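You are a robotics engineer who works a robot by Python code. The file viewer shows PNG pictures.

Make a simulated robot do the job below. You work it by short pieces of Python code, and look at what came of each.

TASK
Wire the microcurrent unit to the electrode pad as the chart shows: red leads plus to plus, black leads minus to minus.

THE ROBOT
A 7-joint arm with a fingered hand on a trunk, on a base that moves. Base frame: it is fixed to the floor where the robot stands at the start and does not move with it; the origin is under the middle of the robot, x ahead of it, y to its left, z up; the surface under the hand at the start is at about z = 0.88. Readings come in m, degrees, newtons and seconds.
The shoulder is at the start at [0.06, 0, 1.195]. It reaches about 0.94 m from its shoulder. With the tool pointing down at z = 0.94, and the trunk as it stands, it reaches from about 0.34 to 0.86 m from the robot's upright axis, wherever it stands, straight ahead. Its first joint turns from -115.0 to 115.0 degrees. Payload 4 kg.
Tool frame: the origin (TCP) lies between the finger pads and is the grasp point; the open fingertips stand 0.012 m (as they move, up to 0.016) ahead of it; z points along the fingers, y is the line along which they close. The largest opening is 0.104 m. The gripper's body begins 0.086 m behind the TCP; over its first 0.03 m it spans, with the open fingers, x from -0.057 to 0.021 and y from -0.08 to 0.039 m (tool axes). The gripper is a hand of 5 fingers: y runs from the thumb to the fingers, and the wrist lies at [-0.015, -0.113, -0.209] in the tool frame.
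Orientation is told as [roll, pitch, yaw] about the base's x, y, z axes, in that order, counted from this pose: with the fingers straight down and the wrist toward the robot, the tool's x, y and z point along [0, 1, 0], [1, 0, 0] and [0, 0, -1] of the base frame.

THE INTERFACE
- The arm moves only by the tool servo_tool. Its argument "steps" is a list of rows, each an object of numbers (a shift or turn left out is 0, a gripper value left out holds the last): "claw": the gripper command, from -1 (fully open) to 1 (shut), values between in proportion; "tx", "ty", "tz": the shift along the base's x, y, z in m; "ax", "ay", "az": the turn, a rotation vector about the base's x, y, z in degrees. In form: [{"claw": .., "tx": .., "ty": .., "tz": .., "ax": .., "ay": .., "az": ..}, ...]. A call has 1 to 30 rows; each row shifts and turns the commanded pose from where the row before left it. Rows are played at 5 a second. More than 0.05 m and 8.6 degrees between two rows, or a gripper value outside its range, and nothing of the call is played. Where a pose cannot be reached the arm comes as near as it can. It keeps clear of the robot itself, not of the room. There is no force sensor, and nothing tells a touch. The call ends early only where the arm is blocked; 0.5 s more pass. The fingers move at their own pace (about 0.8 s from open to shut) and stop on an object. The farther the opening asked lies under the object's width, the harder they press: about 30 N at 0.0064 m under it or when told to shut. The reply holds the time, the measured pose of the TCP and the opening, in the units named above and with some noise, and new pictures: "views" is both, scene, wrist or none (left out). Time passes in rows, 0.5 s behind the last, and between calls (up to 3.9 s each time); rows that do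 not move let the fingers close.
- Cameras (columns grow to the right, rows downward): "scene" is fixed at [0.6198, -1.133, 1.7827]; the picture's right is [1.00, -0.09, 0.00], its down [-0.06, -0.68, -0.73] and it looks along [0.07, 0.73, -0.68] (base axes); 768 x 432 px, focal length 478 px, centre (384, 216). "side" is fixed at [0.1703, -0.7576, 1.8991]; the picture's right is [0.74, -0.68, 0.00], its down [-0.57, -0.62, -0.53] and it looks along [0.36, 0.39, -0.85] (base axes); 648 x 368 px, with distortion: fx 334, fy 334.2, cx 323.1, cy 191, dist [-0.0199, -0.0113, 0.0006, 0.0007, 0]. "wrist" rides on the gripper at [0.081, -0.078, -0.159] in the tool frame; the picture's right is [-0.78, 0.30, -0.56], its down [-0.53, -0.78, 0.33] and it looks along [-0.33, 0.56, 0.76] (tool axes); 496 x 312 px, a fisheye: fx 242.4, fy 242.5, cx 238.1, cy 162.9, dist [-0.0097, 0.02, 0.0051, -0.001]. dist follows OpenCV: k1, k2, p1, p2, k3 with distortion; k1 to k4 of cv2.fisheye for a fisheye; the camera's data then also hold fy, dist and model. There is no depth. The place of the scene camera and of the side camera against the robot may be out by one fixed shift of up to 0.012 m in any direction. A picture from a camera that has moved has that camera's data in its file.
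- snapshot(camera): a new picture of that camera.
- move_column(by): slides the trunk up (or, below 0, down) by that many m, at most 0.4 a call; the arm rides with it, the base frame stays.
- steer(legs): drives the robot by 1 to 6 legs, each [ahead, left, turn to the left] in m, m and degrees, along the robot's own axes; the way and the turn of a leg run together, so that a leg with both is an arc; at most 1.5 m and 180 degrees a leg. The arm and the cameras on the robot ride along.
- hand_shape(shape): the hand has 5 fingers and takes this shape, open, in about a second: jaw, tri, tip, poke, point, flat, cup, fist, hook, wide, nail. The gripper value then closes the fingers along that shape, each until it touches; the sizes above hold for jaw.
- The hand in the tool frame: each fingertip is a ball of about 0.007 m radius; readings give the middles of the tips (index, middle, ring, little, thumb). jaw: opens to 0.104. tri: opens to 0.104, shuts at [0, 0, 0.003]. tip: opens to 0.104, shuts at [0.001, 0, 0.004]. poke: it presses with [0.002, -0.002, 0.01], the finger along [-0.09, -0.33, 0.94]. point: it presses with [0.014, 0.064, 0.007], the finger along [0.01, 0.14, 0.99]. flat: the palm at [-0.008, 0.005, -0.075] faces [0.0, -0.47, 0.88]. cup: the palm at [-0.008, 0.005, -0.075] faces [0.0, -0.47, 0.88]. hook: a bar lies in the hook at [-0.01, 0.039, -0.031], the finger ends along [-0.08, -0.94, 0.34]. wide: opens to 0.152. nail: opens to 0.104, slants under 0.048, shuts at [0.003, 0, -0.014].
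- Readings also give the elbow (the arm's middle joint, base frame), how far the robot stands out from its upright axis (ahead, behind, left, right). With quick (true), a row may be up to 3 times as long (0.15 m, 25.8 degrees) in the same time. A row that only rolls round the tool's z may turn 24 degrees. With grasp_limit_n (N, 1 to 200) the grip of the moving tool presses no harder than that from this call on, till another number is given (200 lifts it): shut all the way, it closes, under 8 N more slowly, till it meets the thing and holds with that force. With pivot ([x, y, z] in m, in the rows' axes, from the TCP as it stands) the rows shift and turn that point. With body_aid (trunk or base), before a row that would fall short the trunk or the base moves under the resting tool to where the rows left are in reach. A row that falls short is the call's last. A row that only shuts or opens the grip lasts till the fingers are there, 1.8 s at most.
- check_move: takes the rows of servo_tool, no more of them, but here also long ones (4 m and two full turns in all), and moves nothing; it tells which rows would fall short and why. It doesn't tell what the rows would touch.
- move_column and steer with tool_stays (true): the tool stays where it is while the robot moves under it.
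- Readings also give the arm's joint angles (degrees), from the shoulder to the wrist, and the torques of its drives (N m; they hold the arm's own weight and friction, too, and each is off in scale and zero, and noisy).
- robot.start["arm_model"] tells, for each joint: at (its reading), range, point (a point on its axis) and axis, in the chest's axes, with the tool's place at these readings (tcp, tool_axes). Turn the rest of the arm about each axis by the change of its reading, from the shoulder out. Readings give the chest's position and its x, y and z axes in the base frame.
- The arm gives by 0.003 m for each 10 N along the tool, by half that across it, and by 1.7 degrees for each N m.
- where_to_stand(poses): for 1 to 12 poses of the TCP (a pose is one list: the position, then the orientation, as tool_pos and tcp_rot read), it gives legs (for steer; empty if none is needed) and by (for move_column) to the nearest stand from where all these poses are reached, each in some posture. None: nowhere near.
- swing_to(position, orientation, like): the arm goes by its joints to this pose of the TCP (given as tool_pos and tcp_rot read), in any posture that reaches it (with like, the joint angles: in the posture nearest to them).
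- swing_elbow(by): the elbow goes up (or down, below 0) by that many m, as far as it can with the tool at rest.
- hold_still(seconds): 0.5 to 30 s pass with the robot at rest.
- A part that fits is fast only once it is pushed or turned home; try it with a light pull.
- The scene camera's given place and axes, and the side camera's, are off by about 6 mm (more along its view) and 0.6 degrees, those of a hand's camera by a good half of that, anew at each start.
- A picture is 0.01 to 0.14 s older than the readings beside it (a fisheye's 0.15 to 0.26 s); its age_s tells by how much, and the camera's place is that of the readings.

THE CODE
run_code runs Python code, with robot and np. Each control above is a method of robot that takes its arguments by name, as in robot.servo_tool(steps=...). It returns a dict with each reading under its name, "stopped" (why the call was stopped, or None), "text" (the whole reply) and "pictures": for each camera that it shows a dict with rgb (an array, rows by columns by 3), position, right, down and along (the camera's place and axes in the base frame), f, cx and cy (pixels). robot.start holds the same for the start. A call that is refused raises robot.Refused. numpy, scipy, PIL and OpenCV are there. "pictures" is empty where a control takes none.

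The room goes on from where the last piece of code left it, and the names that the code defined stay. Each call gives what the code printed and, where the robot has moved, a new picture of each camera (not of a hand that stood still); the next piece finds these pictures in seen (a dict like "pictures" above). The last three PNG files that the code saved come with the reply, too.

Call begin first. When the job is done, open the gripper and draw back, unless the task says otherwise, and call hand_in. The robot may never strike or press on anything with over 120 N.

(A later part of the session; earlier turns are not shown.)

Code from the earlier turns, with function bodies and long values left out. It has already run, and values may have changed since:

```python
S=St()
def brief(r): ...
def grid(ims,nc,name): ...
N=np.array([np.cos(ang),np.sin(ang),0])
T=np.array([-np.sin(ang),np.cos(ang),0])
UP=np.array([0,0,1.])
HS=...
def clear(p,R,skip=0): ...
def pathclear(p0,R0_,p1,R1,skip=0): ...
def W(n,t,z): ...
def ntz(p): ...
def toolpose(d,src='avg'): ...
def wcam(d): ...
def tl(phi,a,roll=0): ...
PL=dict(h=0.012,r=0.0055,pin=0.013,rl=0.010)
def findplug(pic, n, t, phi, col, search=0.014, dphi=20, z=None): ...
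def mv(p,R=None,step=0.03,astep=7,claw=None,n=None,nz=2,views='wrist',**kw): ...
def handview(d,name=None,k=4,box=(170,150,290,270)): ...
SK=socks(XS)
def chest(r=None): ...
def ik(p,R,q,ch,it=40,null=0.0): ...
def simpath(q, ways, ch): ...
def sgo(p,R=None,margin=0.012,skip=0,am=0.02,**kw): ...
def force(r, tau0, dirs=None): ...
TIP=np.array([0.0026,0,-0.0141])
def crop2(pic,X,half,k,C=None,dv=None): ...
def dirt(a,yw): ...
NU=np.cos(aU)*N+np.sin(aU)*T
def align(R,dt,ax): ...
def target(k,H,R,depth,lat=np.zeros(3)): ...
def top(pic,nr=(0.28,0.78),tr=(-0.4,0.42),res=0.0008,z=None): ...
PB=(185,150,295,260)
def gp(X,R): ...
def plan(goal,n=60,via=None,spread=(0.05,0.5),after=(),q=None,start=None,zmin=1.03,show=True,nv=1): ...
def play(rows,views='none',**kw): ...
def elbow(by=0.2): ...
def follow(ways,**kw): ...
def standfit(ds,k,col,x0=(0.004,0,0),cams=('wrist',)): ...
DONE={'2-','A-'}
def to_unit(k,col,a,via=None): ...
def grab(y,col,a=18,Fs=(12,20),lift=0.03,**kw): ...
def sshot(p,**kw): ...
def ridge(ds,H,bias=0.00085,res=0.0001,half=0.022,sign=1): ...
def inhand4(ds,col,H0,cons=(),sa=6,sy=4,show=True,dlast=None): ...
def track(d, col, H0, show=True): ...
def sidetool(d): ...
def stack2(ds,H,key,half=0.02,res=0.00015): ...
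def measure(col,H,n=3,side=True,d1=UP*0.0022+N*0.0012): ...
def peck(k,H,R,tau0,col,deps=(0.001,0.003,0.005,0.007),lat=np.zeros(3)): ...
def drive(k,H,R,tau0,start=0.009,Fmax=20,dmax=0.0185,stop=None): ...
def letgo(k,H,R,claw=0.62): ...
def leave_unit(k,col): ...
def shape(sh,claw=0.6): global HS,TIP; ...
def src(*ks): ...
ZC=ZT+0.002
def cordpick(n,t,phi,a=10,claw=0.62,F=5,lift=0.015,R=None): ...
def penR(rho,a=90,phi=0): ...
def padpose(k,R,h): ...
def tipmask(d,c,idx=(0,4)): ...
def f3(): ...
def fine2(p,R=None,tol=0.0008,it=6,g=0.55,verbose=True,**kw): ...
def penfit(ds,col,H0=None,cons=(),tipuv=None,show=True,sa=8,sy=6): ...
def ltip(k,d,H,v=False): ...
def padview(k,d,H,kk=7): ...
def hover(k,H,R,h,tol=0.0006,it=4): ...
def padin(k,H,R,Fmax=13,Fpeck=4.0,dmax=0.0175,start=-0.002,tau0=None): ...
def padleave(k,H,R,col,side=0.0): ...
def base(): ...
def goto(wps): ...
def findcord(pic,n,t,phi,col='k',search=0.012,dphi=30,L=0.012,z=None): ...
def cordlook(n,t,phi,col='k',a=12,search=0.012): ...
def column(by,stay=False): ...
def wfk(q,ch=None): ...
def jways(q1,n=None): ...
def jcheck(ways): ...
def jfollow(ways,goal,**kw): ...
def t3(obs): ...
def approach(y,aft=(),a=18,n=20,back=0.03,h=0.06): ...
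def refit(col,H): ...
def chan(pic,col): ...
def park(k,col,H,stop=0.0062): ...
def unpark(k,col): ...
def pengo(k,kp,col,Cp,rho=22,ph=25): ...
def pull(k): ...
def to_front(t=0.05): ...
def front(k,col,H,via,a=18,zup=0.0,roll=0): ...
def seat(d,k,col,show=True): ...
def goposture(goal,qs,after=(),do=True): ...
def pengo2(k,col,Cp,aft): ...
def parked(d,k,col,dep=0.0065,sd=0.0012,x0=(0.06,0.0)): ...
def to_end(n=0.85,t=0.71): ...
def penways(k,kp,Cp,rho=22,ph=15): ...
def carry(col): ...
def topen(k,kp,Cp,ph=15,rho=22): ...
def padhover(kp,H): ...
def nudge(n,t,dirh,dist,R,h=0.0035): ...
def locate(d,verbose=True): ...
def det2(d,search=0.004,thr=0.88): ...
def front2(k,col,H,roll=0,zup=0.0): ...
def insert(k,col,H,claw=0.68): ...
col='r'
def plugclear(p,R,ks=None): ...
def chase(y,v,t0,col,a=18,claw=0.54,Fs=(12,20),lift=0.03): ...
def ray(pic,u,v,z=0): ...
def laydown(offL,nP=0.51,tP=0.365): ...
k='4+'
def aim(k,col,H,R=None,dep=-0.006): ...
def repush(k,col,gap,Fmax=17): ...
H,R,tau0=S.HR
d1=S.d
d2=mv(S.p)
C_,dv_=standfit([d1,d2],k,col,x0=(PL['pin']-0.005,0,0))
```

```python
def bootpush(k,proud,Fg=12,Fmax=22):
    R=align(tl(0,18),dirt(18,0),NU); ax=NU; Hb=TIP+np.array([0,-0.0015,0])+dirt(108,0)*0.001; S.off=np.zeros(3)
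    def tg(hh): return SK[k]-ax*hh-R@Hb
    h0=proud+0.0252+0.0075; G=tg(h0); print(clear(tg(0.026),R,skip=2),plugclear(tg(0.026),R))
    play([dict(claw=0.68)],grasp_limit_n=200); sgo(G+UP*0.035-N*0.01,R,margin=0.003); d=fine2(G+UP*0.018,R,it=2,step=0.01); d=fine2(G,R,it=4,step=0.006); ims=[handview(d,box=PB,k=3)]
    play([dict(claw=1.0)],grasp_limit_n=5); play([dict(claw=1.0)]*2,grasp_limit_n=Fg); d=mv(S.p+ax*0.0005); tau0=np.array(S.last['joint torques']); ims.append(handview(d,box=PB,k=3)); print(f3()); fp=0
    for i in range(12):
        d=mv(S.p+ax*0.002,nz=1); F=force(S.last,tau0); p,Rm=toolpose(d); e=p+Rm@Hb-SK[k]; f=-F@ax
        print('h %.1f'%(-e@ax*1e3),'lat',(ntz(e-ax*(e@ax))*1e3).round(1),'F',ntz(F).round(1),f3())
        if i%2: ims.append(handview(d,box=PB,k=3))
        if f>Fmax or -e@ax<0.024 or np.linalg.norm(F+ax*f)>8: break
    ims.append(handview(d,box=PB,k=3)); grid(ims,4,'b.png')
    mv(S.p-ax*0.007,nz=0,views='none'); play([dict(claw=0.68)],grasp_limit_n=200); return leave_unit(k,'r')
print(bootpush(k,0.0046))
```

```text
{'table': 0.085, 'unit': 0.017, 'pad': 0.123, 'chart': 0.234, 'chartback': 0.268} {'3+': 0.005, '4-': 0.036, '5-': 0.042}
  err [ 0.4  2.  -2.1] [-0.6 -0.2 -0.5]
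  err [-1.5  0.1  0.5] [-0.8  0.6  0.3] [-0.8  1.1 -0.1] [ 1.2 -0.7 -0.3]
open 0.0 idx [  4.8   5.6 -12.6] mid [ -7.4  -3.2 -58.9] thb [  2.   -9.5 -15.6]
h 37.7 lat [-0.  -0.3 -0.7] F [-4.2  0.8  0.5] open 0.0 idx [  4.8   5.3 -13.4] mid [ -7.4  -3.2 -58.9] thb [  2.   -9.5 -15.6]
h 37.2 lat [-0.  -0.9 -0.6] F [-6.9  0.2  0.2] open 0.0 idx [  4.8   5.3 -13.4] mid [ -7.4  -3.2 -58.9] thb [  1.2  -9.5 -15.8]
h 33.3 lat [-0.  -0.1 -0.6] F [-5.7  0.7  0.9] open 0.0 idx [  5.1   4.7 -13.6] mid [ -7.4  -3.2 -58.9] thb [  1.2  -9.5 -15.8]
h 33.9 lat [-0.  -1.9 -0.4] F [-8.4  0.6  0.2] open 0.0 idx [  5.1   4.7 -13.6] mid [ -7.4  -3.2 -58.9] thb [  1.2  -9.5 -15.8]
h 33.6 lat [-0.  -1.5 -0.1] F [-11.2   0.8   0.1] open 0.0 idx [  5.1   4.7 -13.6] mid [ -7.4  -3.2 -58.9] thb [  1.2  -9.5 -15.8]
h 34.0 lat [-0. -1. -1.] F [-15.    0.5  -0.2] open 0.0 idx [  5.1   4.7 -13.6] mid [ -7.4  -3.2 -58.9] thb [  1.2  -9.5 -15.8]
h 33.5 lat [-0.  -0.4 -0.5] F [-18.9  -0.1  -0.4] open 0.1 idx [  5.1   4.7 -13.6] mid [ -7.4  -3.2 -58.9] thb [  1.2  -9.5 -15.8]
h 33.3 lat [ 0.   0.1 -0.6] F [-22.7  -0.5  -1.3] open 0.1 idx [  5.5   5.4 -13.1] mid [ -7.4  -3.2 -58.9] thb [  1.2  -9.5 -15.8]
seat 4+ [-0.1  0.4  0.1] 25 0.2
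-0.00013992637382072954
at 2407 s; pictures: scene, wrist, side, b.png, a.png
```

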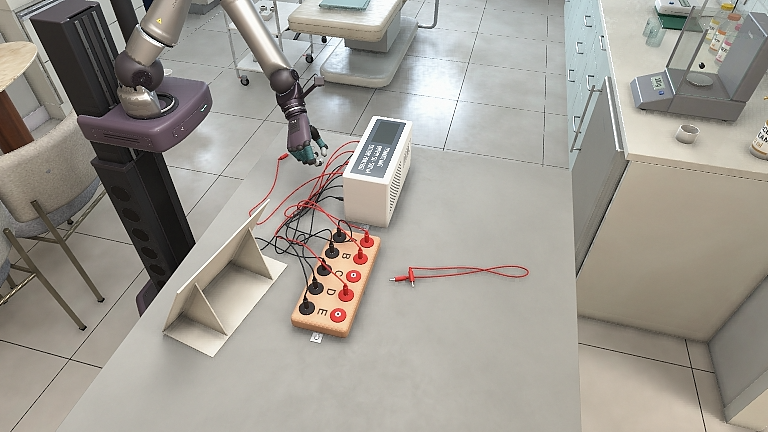

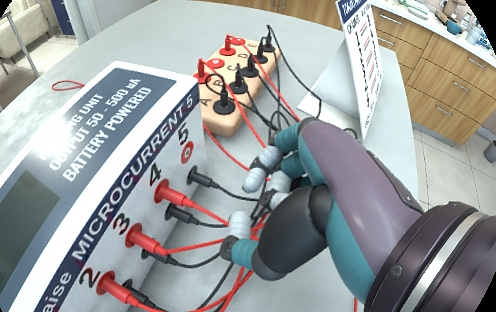

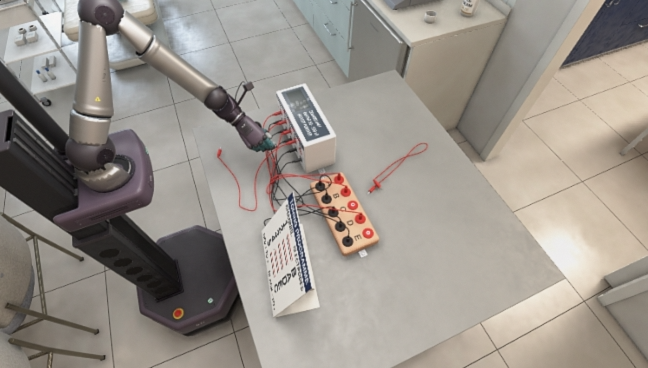

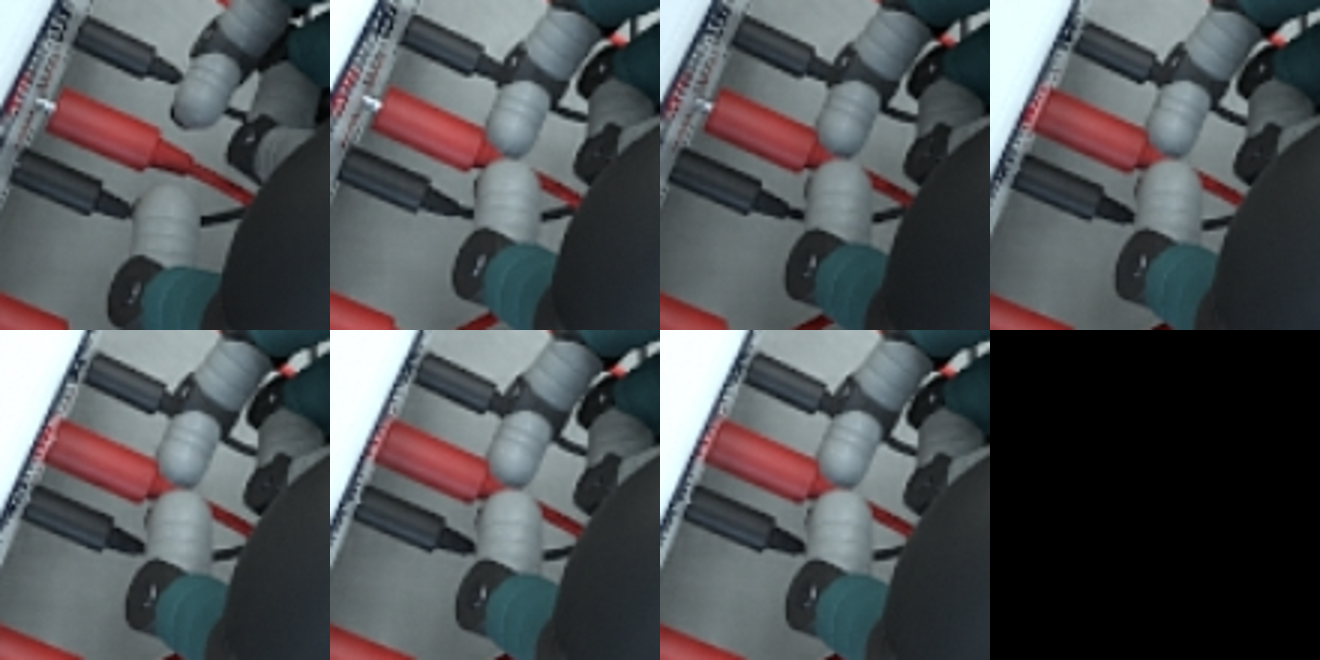

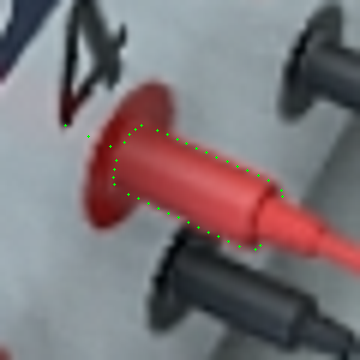

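```python
DONE.add('4+'); y,sc,nn,e=findplug(seen['side'],0.357,0.248,62,'r',search=0.03,dphi=25); print(y,sc); y[1]-=0.012
k='5+'; sgo(S.p+UP*0.03-N*0.04,margin=0.003)
aft=[gp(W(0.42,0.15,1.0),tl(40,18)),gp(SK[k]-N*0.10+UP*0.05,tl(8,18)),gp(SK[k]-N*0.015,tl(0,18))]
approach(y,aft,back=0.04,h=0.07)
for i in range(2):
    d=mv(S.p,nz=2); y,sc,nn,e=findplug(wcam(d),*y,'r',search=0.025,dphi=20); print(S.last['time'],y,sc)
```

```text
[ 0.3604  0.2446 62.2079] 0.9
{'table': 0.003, 'unit': 0.225, 'pad': 0.34, 'chart': 0.317, 'chartback': 0.369}
  34 [-16.  51. -13.  91. 131. -40. -36.] margin 2 clear 0.094 err 0.0002 elbow 0.22 L 2.0
  33 [-17.  51. -15.  91. 132. -39. -37.] margin 2 clear 0.094 err 0.0001 elbow 0.22 L 2.2
  32 [-17.  51. -14.  91. 131. -40. -36.] margin 2 clear 0.094 err 0.0001 elbow 0.22 L 2.4
t 2412.2 pos [0.3895 0.0729 0.9423] rot [18.2, -0.1, -47.0] open 0.0179 q [-28.5, 33.2, -0.2, 150.3, 31.5, -43.6, 31.7] stop None
2412.8 [ 0.3629  0.2264 62.8451] 0.97
2413.5 [ 0.3632  0.2266 63.0037] 0.97
at 2414 s; pictures: scene, wrist, side
```

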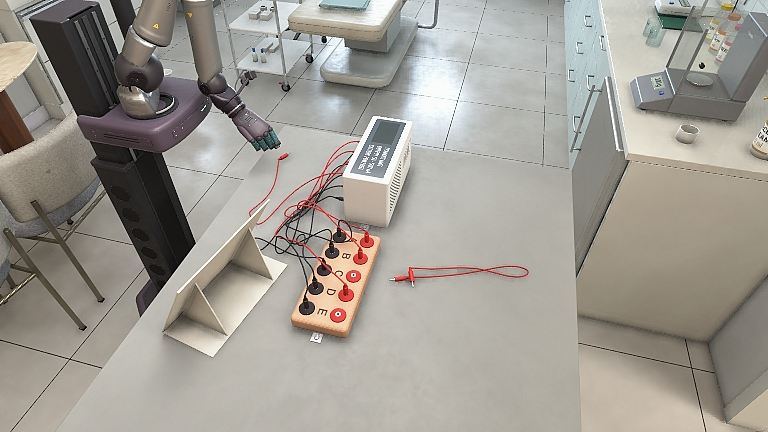

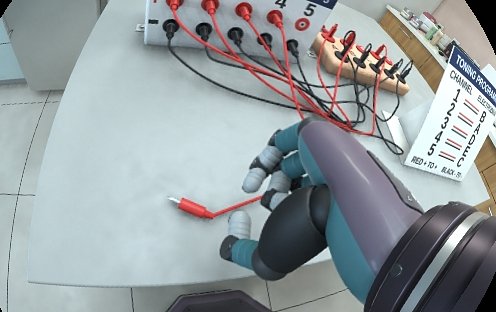

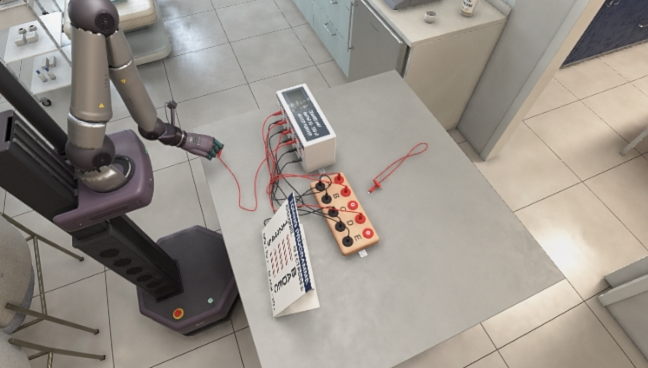

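```python
d,H=grab(y,col,search=0.012); brief(S.last)
sgo(*gp(W(0.42,0.20,0.98),tl(48,18)),margin=0.003,step=0.02); H=front2(k,col,H,roll=0)
Rr=align(S.R,H['d'],NU); print(plugclear(target(k,H,Rr,0.008),Rr))
```

```text
plug [ 0.3639  0.2261 62.9533] 0.96 36 0.24
down z/F 3.4/0.2 2.0/-0.1 1.4/0.1 0.5/0.3 0.0/3.0 err [ 1.6 -0.7  0. ]
open 0.0074 idx [0.0041, 0.0093, -0.0138] thb [0.0037, -0.0132, -0.0161] z -0.0
open 0.0039 idx [0.0033, 0.0076, -0.013] thb [0.0029, -0.0122, -0.0156]
inhand s 0.5 y -0.5 e 1.2 a 21.2 yaw -2.2 n 26 rms 0.21 tip [28.2 -4.  -3.3] open 0.0039
t 2426.5 pos [0.4208 0.0932 0.9061] rot [18.0, 0.0, -46.1] open 0.0039 q [-31.3, 43.1, 0.8, 142.7, 33.4, -45.7, 32.7] stop None
  45 [-16.  51. -12.  91. 130. -40. -35.] margin 18 clear 0.094 err 0.0001 elbow 0.22 L 1.5
  45 [-15.  51. -12.  91. 129. -41. -35.] margin 18 clear 0.094 err 0.0001 elbow 0.22 L 1.7
  45 [-14.  50. -10.  91. 128. -41. -34.] margin 19 clear 0.094 err 0.0001 elbow 0.22 L 1.8
t 2430.6 pos [ 0.5241 -0.1348  1.0046] rot [18.2, 0.1, -101.2] open 0.0038 q [-20.3, 34.0, -16.1, 112.3, 119.4, -32.7, -31.8] stop None
  track dC [ 0.1 -0.1  0.1] da 0.3 dyaw -0.0 n 25 rms 0.42 dtip [-0.  -0.1  0.2]
  track dC [-0.  -0.1  0. ] da 0.2 dyaw 0.0 n 21 rms 0.42 dtip [-0.1 -0.1  0.1]
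  ridge [(np.float64(-1.0), 70), (np.float64(-0.2), 133)]
fused C [  3.8  -3.2 -12.9] e 1.1 a 24.6 yaw -1.4 sc 0.976 n 21 rms 0.26 tip [28.1 -3.8 -1.7] [-0.7 -0.2  0.7 -0.4 -0.7  0.8 -1.5]
  ridge [(np.float64(-0.2), 66), (np.float64(0.7), 96)]
fused C [  3.5  -2.8 -12.2] e 1.8 a 21.8 yaw -2.6 sc 0.986 n 21 rms 0.21 tip [28.4 -4.  -2.3] [-0.4  0.1 -0.6 -0.6 -0.2  0.7 -0.9]
open 3.8 idx [  3.3   7.6 -13. ] mid [ -8.7  -2.1 -57.8] thb [  2.9 -12.2 -15.6]
t 2434.3 pos [ 0.5306 -0.1431  0.9583] rot [21.2, 0.1, -111.6] open 0.0038 q [-21.9, 43.8, -17.1, 107.8, 120.7, -34.0, -18.3] stop None
{'4+': 0.006, '5-': 0.036, '4-': 0.042}
at 2434 s; pictures: scene, wrist, side, a.png, b.png
```

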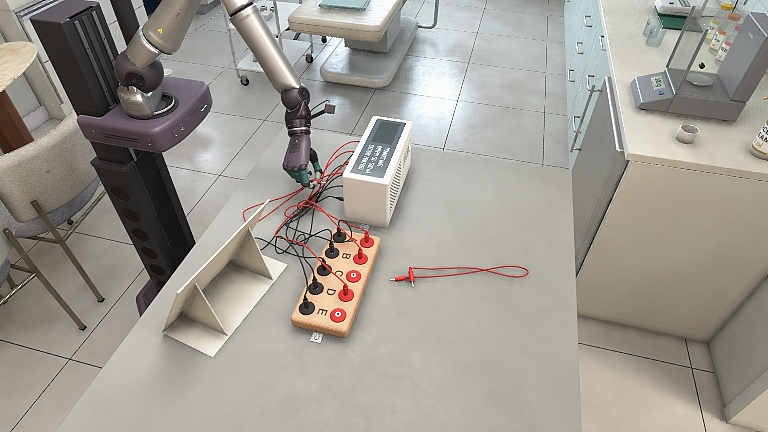

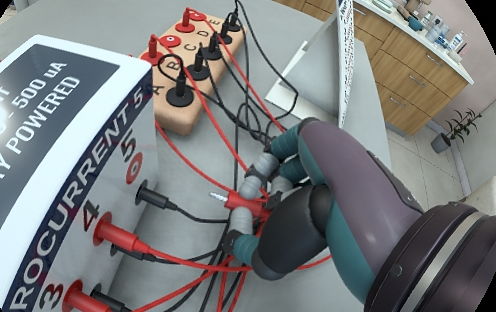

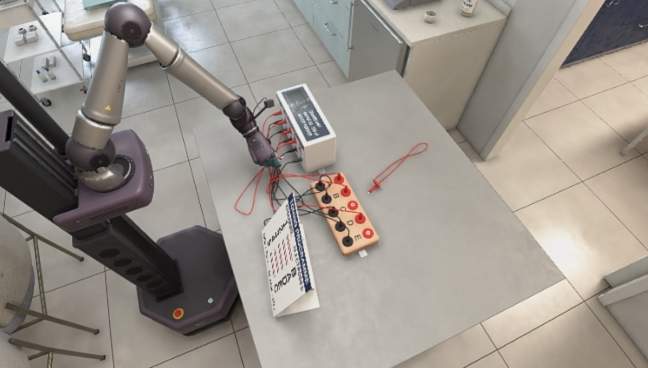

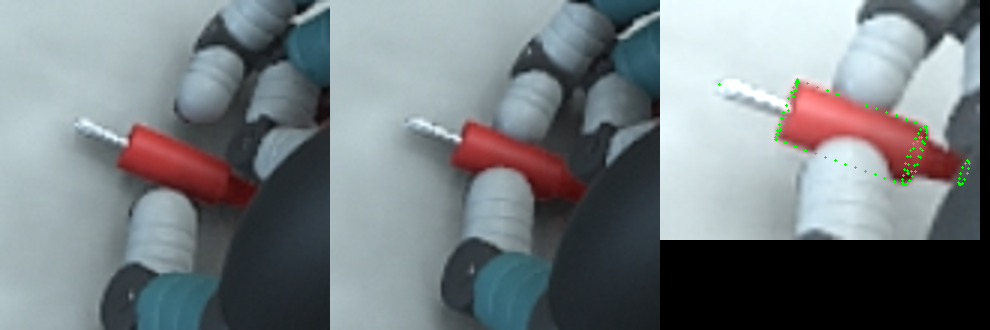

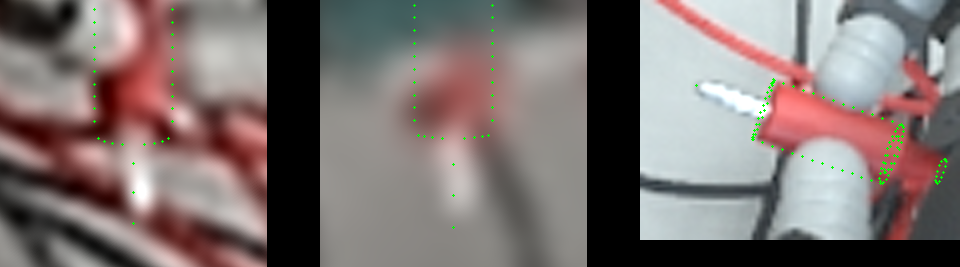

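```python
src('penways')
Cn=SK['5+']-NU*(PL['pin']+PL['h']-0.006)
for rho in (10,22,30,38):
    for ph in (40,):
        aft=penways('5+','E+',Cn,rho,ph); Rp=aft[0][1]; G=gp(Cn-NU*0.001,Rp)[0]+Rp[:,1]*0.002-Rp[:,0]*0.001
        print(rho,plugclear(G,Rp),clear(G,Rp,skip=2),[min(plugclear(G+Rp[:,0]*s,Rp).values()) for s in (0.012,0.03)])
print(len(HS),HS[:12].round(3))
```

```text
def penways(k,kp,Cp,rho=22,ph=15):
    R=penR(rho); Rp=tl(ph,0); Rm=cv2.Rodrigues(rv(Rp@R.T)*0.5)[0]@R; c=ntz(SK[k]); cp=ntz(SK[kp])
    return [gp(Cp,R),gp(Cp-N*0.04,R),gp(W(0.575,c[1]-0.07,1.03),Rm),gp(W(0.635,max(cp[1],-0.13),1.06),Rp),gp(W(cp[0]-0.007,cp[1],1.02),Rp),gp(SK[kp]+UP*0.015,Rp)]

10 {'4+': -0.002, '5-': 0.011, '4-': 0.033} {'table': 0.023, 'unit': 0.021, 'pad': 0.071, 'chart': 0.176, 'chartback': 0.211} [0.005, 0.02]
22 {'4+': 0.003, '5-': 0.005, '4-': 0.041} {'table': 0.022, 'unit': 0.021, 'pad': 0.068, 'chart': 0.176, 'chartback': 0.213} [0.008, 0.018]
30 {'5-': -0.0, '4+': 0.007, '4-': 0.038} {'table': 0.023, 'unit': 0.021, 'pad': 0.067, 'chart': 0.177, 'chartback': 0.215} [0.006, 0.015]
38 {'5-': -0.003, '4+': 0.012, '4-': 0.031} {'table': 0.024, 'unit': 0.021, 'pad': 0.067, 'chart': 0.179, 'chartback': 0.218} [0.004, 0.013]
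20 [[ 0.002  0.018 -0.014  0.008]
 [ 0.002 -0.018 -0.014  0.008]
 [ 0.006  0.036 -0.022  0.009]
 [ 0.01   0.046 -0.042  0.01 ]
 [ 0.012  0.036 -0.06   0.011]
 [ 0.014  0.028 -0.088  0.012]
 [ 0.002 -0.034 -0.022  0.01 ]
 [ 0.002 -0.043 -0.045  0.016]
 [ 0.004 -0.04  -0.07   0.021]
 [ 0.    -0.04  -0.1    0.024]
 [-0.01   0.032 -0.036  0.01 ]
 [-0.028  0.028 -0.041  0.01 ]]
at 2434 s; pictures: none, as the robot has not moved
```

```python
def unpark(k,col,claw=0.68):
    play([dict(claw=claw)],grasp_limit_n=200); g=leave_unit(k,'v' if col=='k' else col); d=S.d; C_,dv_=standfit([d],k,'v' if col=='k' else col,x0=(PL['pin']+g,0,0)); crop2(wcam(d),SK[k]-NU*0.02,35,5,C_,dv_).save('a.png'); return C_,dv_
if park(k,col,H): Cp,dp=unpark(k,col); print(ntz(Cp),dp); brief(S.last)
```

```text
clear {'table': 0.085, 'unit': 0.01, 'pad': 0.077, 'chart': 0.189, 'chartback': 0.219}
  track dC [-0.2  0.2 -0.2] da -1.5 dyaw 0.7 n 26 rms 0.43 dtip [ 0.   0.5 -0.9]
aim [-3.1  1.4 -0.3] [-2.1 -0.8  0.4]
[ 1.1 -0.1  1. ]/-0.7 [ 3.1  0.2 -0.9]/-0.4 [ 4.7 -1.1 -0.5]/2.1 [ 5.  -1.  -0.3]/2.0 [ 7.1 -1.2  0.4]/1.6 open 3.4 idx [  3.3   7.6 -13. ] mid [ -8.7  -2.1 -57.8] thb [  1.9 -12.8 -14.6]
seat 5+ [-8.4  0.4  0.3] 35 0.26
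depth 6.8 lean -1.9 -4.4 deg [ 0.1 -0.3] 35 0.24
[0.6139 0.0444 0.9666] [ 0.9508 -0.3001  0.0769]
t 2448.0 pos [ 0.5453 -0.1448  0.999 ] rot [33.1, 0.0, -104.2] open 0.0164 q [-32.9, 40.7, -30.9, 115.8, 96.0, -21.9, 8.1] stop None
at 2448 s; pictures: scene, wrist, side, b.png, a.png
```

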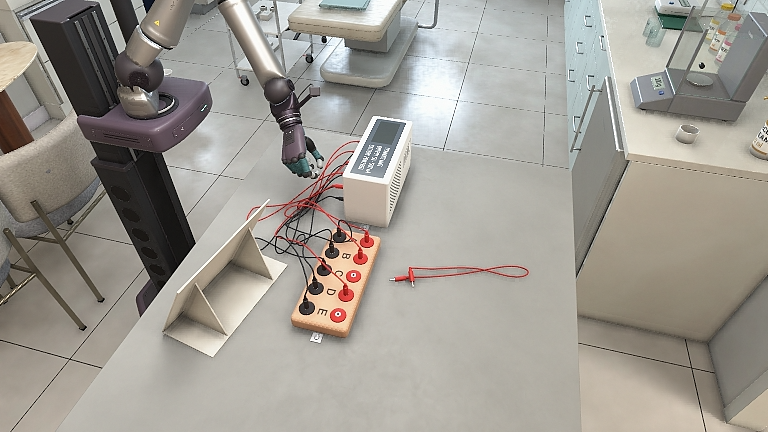

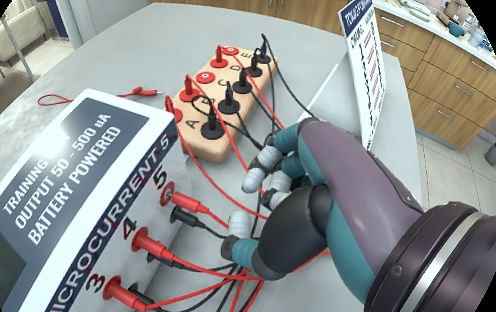

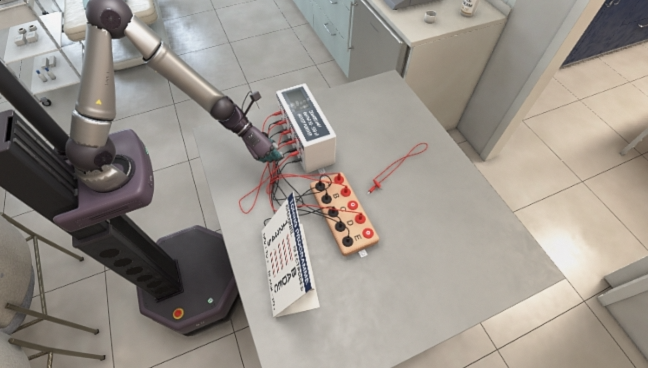

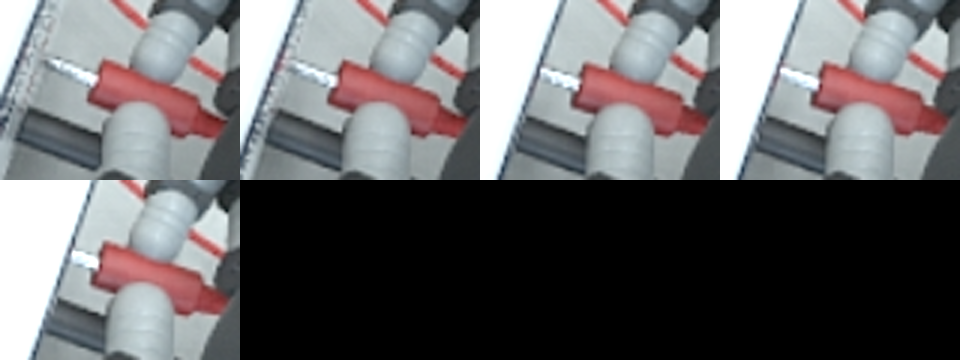

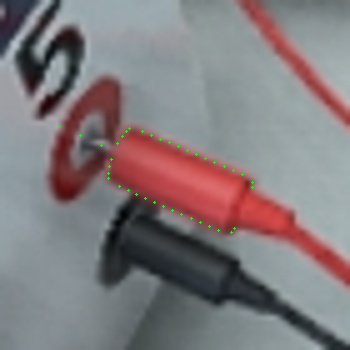

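```python
Cn=SK[k]-NU*(PL['pin']+PL['h']-0.006); Cp=0.5*(Cp-NU*((Cp-Cn)@NU))+0.5*Cn; kp='E+'
ch=chest(); q0=np.array([2.4,54.8,9.4,118.0,39.8,-75.9,97.2])
for dt in (0,-0.05,-0.10):
    for ph in (15,25,35,45):
        aft=penways(k,kp,Cp,25,ph); ch2=(ch[0]+T*dt,ch[1]); q,e=ik(*aft[0],q0,ch2,it=60); qe,mg,cl,we=simpath(q,aft+[gp(SK[kp]+UP*0.005,aft[-1][1])],ch2)
        print(dt,ph,q.round(),qe.round(),'mg %.0f cl %.3f err %.4f'%(mg,cl,we),plugclear(*gp(SK[kp]+UP*0.0115,aft[-1][1])))
```

```text
0 15 [  1.  65.  11. 107.  41. -75.  98.] [  27.   89.   10.   13.  136.  -57. -117.] mg 11 cl 0.022 err 0.0002 {'D+': -0.003, 'E-': 0.032, 'D-': 0.04}
0 25 [  1.  65.  11. 107.  41. -75.  98.] [ 16.  91. -68.  24.  49.  48.  36.] mg 22 cl 0.024 err 0.0001 {'D+': 0.004, 'D-': 0.034, 'E-': 0.035}
0 35 [  1.  65.  11. 107.  41. -75.  98.] [ 19.  85. -43.  30.  31.  38.  24.] mg 28 cl 0.024 err 0.0002 {'D+': 0.011, 'D-': 0.029, 'E-': 0.036}
0 45 [  1.  65.  11. 107.  41. -75.  98.] [ 27.  81. -16.  32.   6.  32.  17.] mg 29 cl 0.026 err 0.0001 {'D+': 0.019, 'D-': 0.027, 'E-': 0.029}
-0.05 15 [ -4.  66.  14. 105.  47. -78.  95.] [  26.   81.   13.   31.  127.  -53. -104.] mg 29 cl 0.037 err 0.0002 {'D+': -0.003, 'E-': 0.032, 'D-': 0.04}
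-0.05 25 [ -4.  66.  14. 105.  47. -78.  95.] [  27.   78.   11.   37.  130.  -44. -112.] mg 31 cl 0.037 err 0.0001 {'D+': 0.004, 'D-': 0.034, 'E-': 0.035}
-0.05 35 [ -4.  66.  14. 105.  47. -78.  95.] [  30.   76.   13.   42.  132.  -37. -122.] mg 30 cl 0.037 err 0.0001 {'D+': 0.011, 'D-': 0.029, 'E-': 0.036}
-0.05 45 [ -4.  66.  14. 105.  47. -78.  95.] [ 13.  79. -39.  44.  38.  30.   6.] mg 29 cl 0.031 err 0.0001 {'D+': 0.019, 'D-': 0.027, 'E-': 0.029}
-0.1 15 [ -9.  67.  17. 102.  53. -80.  91.] [ 24.  77.  18.  40. 119. -54. -95.] mg 31 cl 0.045 err 0.0001 {'D+': -0.003, 'E-': 0.032, 'D-': 0.04}
-0.1 25 [ -9.  67.  17. 102.  53. -80.  91.] [  26.   74.   15.   46.  122.  -45. -102.] mg 31 cl 0.044 err 0.0001 {'D+': 0.004, 'D-': 0.034, 'E-': 0.035}
-0.1 35 [ -9.  67.  17. 102.  53. -80.  91.] [  27.   72.   12.   50.  126.  -36. -112.] mg 31 cl 0.042 err 0.0001 {'D+': 0.011, 'D-': 0.029, 'E-': 0.036}
-0.1 45 [ -9.  67.  17. 102.  53. -80.  91.] [  28.   71.   11.   52.  132.  -29. -125.] mg 29 cl 0.038 err 0.0002 {'D+': 0.019, 'D-': 0.027, 'E-': 0.029}
at 2448 s; pictures: none, as the robot has not moved
```

```python
sgo(S.p+UP*0.05-N*0.02+T*0.03,margin=0.003); goto([(-0.005,0.03,0)]); print(ntz(S.p))
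def topen(k,kp,Cp,ph=15,rho=22,claw=0.58):
    aft=penways(k,kp,Cp,rho,ph); R=aft[0][1]; pre=gp(Cp-N*0.03+R[:,0]*0.06,R)
    ways=plan(pre,n=24,spread=(0.02,0.3),zmin=1.03); follow(ways,claw=claw); elbow(0.15)
    q,mg,cl,we=simpath(np.array(S.last['joint angles']),[(S.p,S.R)]+aft,chest()); hc=min(min(pathclear(*a,*b).values()) for a,b in zip(aft[1:-2],aft[2:-1]))
    print('sim',q.round(),'mg %.0f cl %.3f err %.4f hand %.3f'%(mg,cl,we,hc))
    if mg<8 or cl<0.025 or we>0.002 or hc<0.012: raise RuntimeError('way poor')
    return aft
aft=topen(k,kp,Cp,ph=40,rho=25); print(pengo2(k,col,Cp,aft), S.Ct, S.fit)
```

```text
steer None [-0.005  0.027  0.2  ]
[0.5435 0.0058 1.0503]
  49 [-35.  57. -20. 116.  59. -56. 112.] margin 29 clear 0.125 err 0.0001 elbow 0.19 L 1.4
  49 [-35.  57. -20. 116.  59. -56. 112.] margin 28 clear 0.125 err 0.0001 elbow 0.19 L 1.4
  49 [-32.  56. -17. 116.  58. -58. 110.] margin 26 clear 0.125 err 0.0001 elbow 0.20 L 1.4
t 2454.2 pos [ 0.57   -0.1759  1.0199] rot [89.8, 25.3, -109.3] open 0.022 q [-33.7, 56.0, -19.1, 116.2, 58.1, -56.8, 111.3] stop None
elbow [0.3438, 0.0554, 1.3977] [-28.5, 54.8, -13.3, 116.2, 56.8, -60.7, 108.5] None
sim [ 15.  74. -26.  47.  10.  29.  28.] mg 30 cl 0.045 err 0.0000 hand 0.023
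  err [ 1.9  1.1 -4. ] [ 1.5  1.5 -3. ]
  err [-1.4 -1.8 -0.3] [-0.4 -1.3  1.4] [-0.6 -0.3  0.3]
parked depth 5.8 lean 7.4 -3.3 [ 0.3 -0.4] 24 0.35 tool C [  1.8  -4.7 -13.2] d [0.109 0.097 0.989]
  err [-0.5  1.1 -0.6] [-0.5  1.  -0.1] [-0.1 -0.3 -0.7]
parked depth 6.2 lean 6.4 -3.1 [ 1.4 -1. ] 26 0.26 tool C [  1.7  -3.2 -13. ] d [0.099 0.083 0.992]
  err [-0.4 -0.6  0.5] [-0.5 -0.4  0.4]
parked depth 6.5 lean 8.4 -5.7 [ 0.8 -1.3] 32 0.57 tool C [  2.4  -2.  -13.1] d [0.154 0.095 0.983]
False [ 0.0024 -0.002  -0.0131] (32, 0.574823169224179)
at 2464 s; pictures: scene, wrist, side, a.png
```

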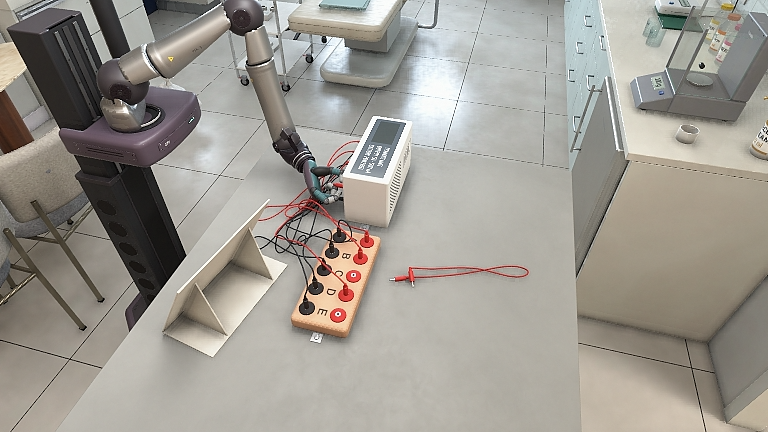

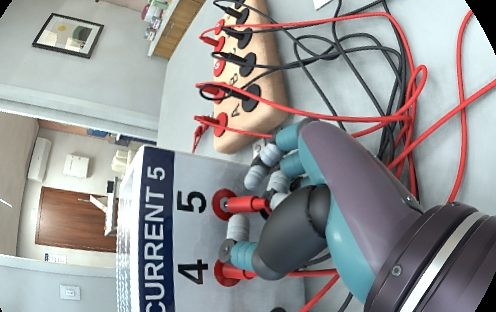

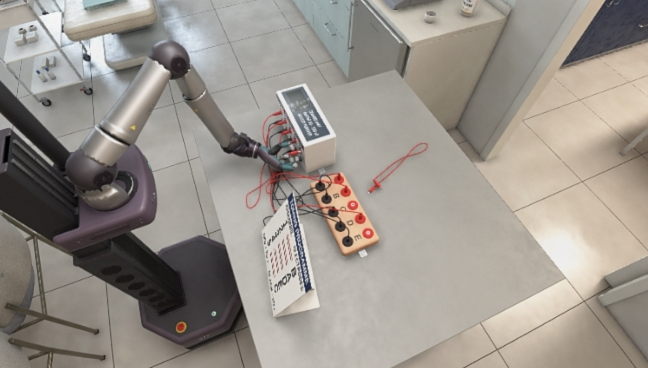

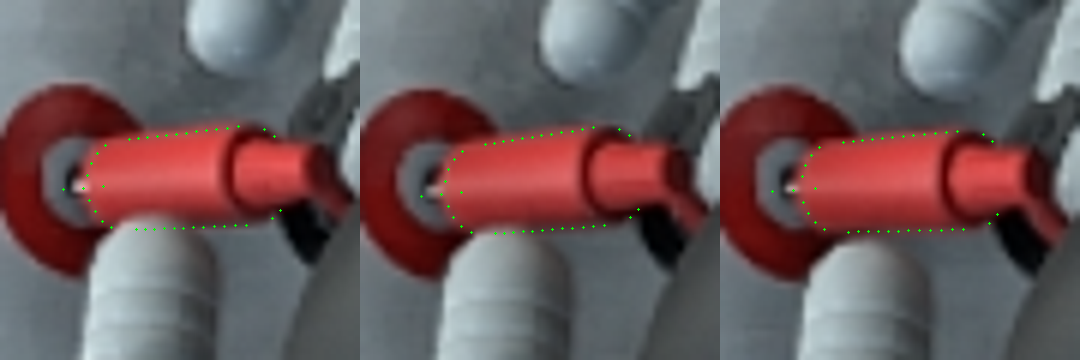

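```python
R=aft[0][1]; d=mv(S.p-R[:,0]*0.0005,nz=1); pull(k)
```

```text
open 5.6 idx [  4.4   8.6 -13.2] mid [ -9.3  -3.4 -53.4] thb [  2.9 -13.3 -14.4]
open 3.0 idx [  3.6   7.9 -11.8] mid [ -9.2  -2.  -58. ] thb [  2.6 -13.2 -14.6] [-0.5 -2.3 -0.2]
open 2.5 idx [  3.6   7.9 -11.8] mid [ -9.2  -2.  -58. ] thb [  2.6 -13.2 -14.6] [ 1.3  2.  -1.9] [-15.3   0.7  -0.4]
at 2471 s; pictures: scene, wrist, side, a.png
```

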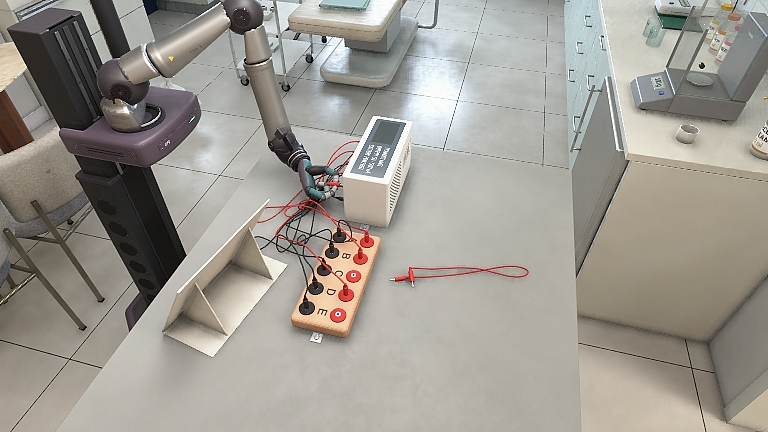

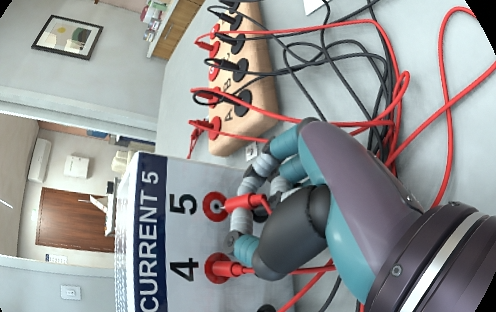

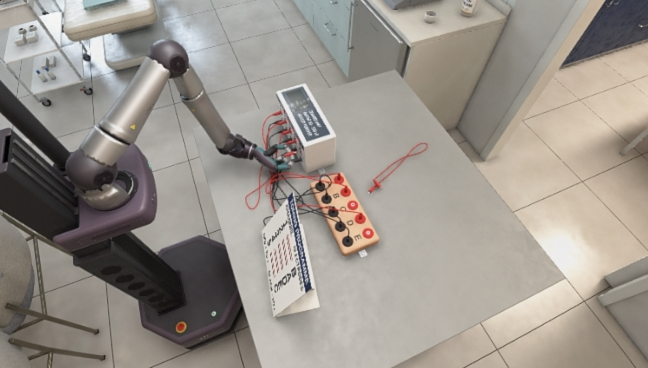

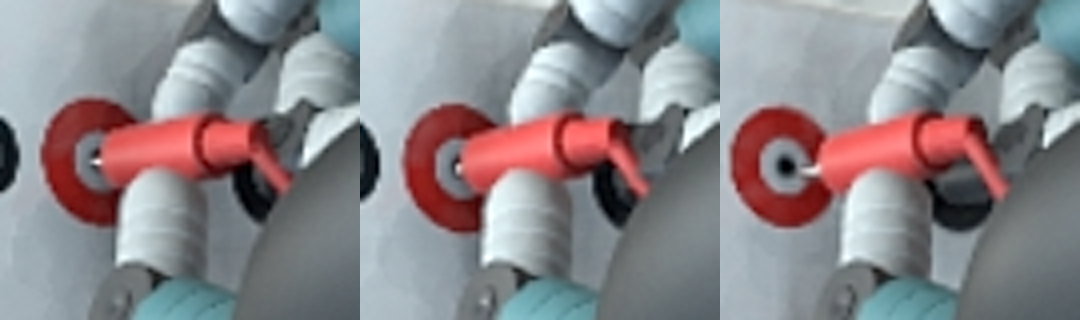

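```python
H=carry(col); k=kp; print(plugclear(target(k,H,align(S.R,H['d'],-UP),0.016),align(S.R,H['d'],-UP))); R=padhover(k,H); print(S.bias)
```

```text
open 2.5 idx [  3.6   7.9 -11.8] mid [ -8.6  -2.1 -58.5] thb [  2.6 -13.2 -14.6]
pen C [  5.1  -2.1 -12.6] a 83.0 yaw -4.0 sc 1.000 n 24 rms 0.17 tip [ 8.4 -4.  13.9] [-1.6 -0.7 -0.9 -0.7 -0.   0.1]
t 2480.9 pos [ 0.5734 -0.5325  1.0074] rot [0.1, 0.0, -69.7] open 0.0025 q [13.6, 65.0, -27.6, 50.6, 11.6, 34.2, 24.3] stop None
{'D+': 0.014, 'D-': 0.028, 'E-': 0.034}
{'table': 0.047, 'unit': 0.17, 'pad': 0.006, 'chart': 0.072, 'chartback': 0.118} (array([  9.4607,  77.2297, -35.2389,  46.9278,   8.4397,  28.1939,  32.6737]), 44.927809483418315, 0.037, np.float64(1.8281115033976807e-05))
hover err [-1.4 -1.4 -4. ] [-0.9 -0.7  0.4]
{'table': 0.224, 'unit': 0.184, 'pad': 0.183, 'chart': 0.062, 'chartback': 0.143}
open 2.5 idx [  3.6   7.9 -11.8] mid [ -8.6  -2.1 -58.5] thb [  3.1 -13.3 -15. ]
[ 0.0001 -0.      0.0003]
at 2484 s; pictures: scene, wrist, side, a.png, b.png
```

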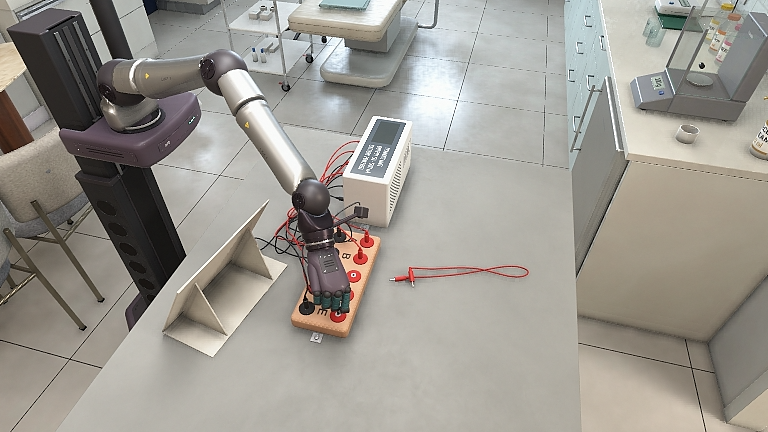

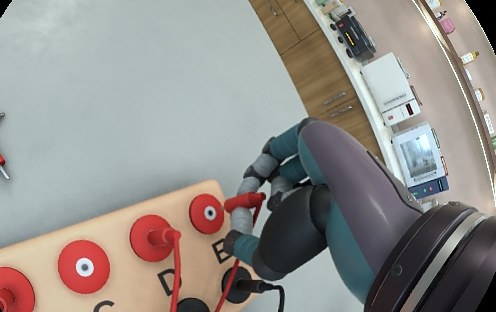

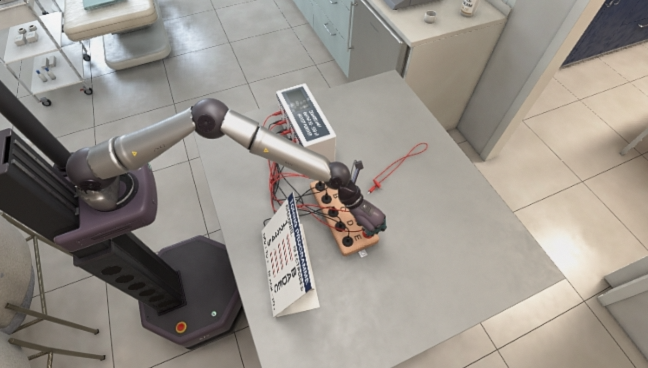

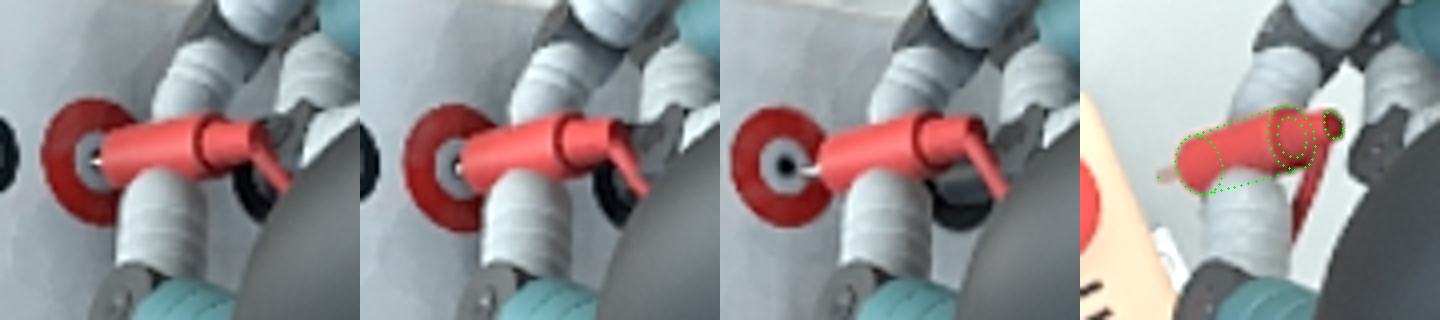

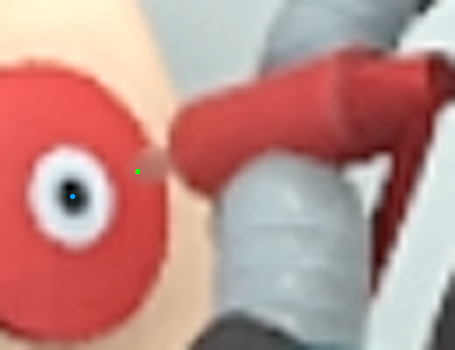

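```python
S.tgt=k
for i in range(2): d=mv(S.p,nz=0); locate(d)
S.tgt=None
d=hover(k,H,R,0.005,it=5); padview(k,d,H,7).save('b.png'); d=padin(k,H,R,Fmax=12.5)
```

```text
locate ['C+', 'E+'] [ 0.1  0.3 -0.2] [-0.    0.   -0.05] rms 0.02
  locate ['C+', 'E+'] [0.3 0.1 0.1] [-0.   -0.   -0.05] rms 0.02
hover err [-0.5  0.6  0. ] [-0.2  0.6  0.7] [-0.2 -0.4  1.1]
dep -2 z -0.7 lat [-0.6  0.7] F [-0.1  0.8  0.8] open 0.0025
dep 0 z 1.5 lat [-0.1  0.1] F [-0.7  0.7  0.7] open 0.0025
dep 2 z 3.3 lat [-0.   0.2] F [-0.6  0.2  1.1] open 0.0025
dep 4 z 3.9 lat [0.  0.3] F [-0.5 -0.2  2.7] open 0.0025
dep 6 z 5.3 lat [0.2 0.3] F [-0.7  0.6  3.8] open 0.0025
dep 8 z 7.4 lat [0.3 0.3] F [-2.2  1.4  3.7] open 0.0025
dep 10 z 7.9 lat [0.4 0.3] F [-1.2  1.2  4.8] open 0.0024
dep 12 z 9.1 lat [0.1 0. ] F [-1.6  0.5  6. ] open 0.0026
dep 14 z 10.7 lat [0.1 0.1] F [-1.9  0.9  9.2] open 0.0028
dep 16 z 10.9 lat [0.2 0.2] F [-3.2  1.6 10.1] open 0.0031
dep 18 z 13.8 lat [ 0.  -0.2] F [-2.5  1.4  7.7] open 0.0026
dep 20 z 15.1 lat [ 0.2 -0.3] F [-4.2  2.4 10.2] open 0.0027
dep 22 z 15.3 lat [ 0.2 -0.2] F [-5.1  2.4 13.3] open 0.0033
at 2494 s; pictures: scene, wrist, side, b.png, a.png
```

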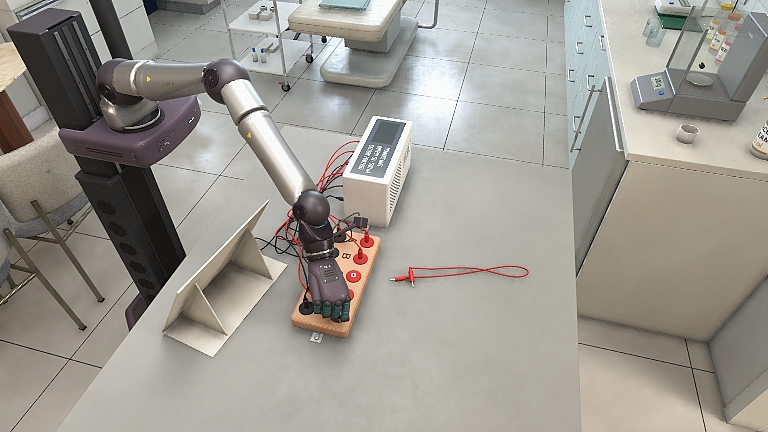

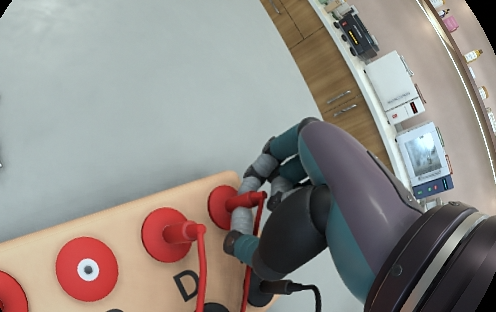

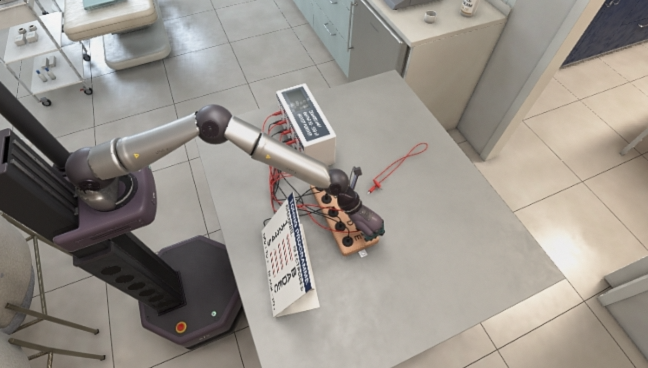

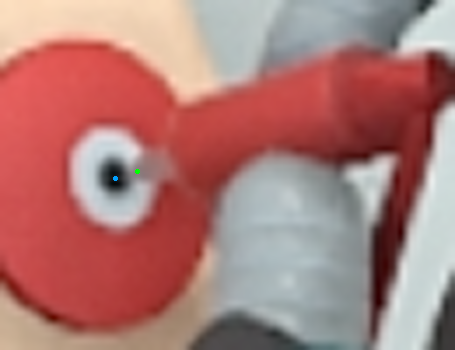

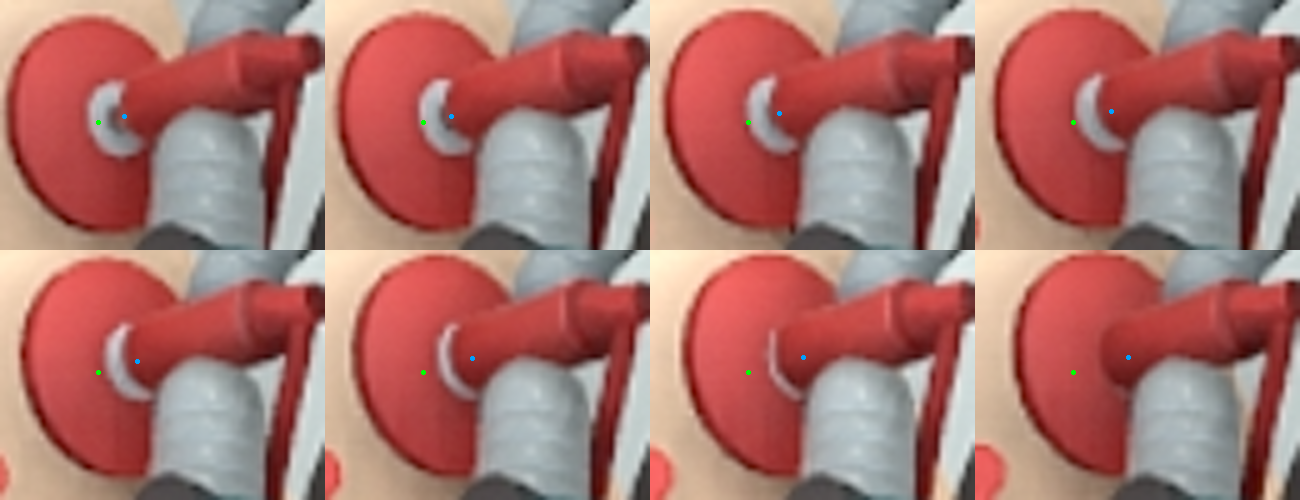

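```python
d=padleave(k,H,R,col); S.bias=np.zeros(3); crop2(wcam(d),SK['E+'],60,5).save('a.png')
mv(S.p+UP*0.06,step=0.02,nz=0,views='none'); sgo(W(0.72,-0.16,1.10),tl(45,15)); d=mv(S.p); brief(S.last)
top(wcam(d),(0.78,1.2),(-0.28,0.05),0.0005,z=ZC).save('b.png'); print(len(DONE))
```

```text
t 2502.4 pos [ 0.6299 -0.3888  1.101 ] rot [15.1, 0.0, -64.5] open 0.0239 q [4.3, 45.1, -20.9, 71.3, 15.6, 26.8, 24.7] stop None
18
at 2502 s; pictures: scene, wrist, side, a.png, b.png
```

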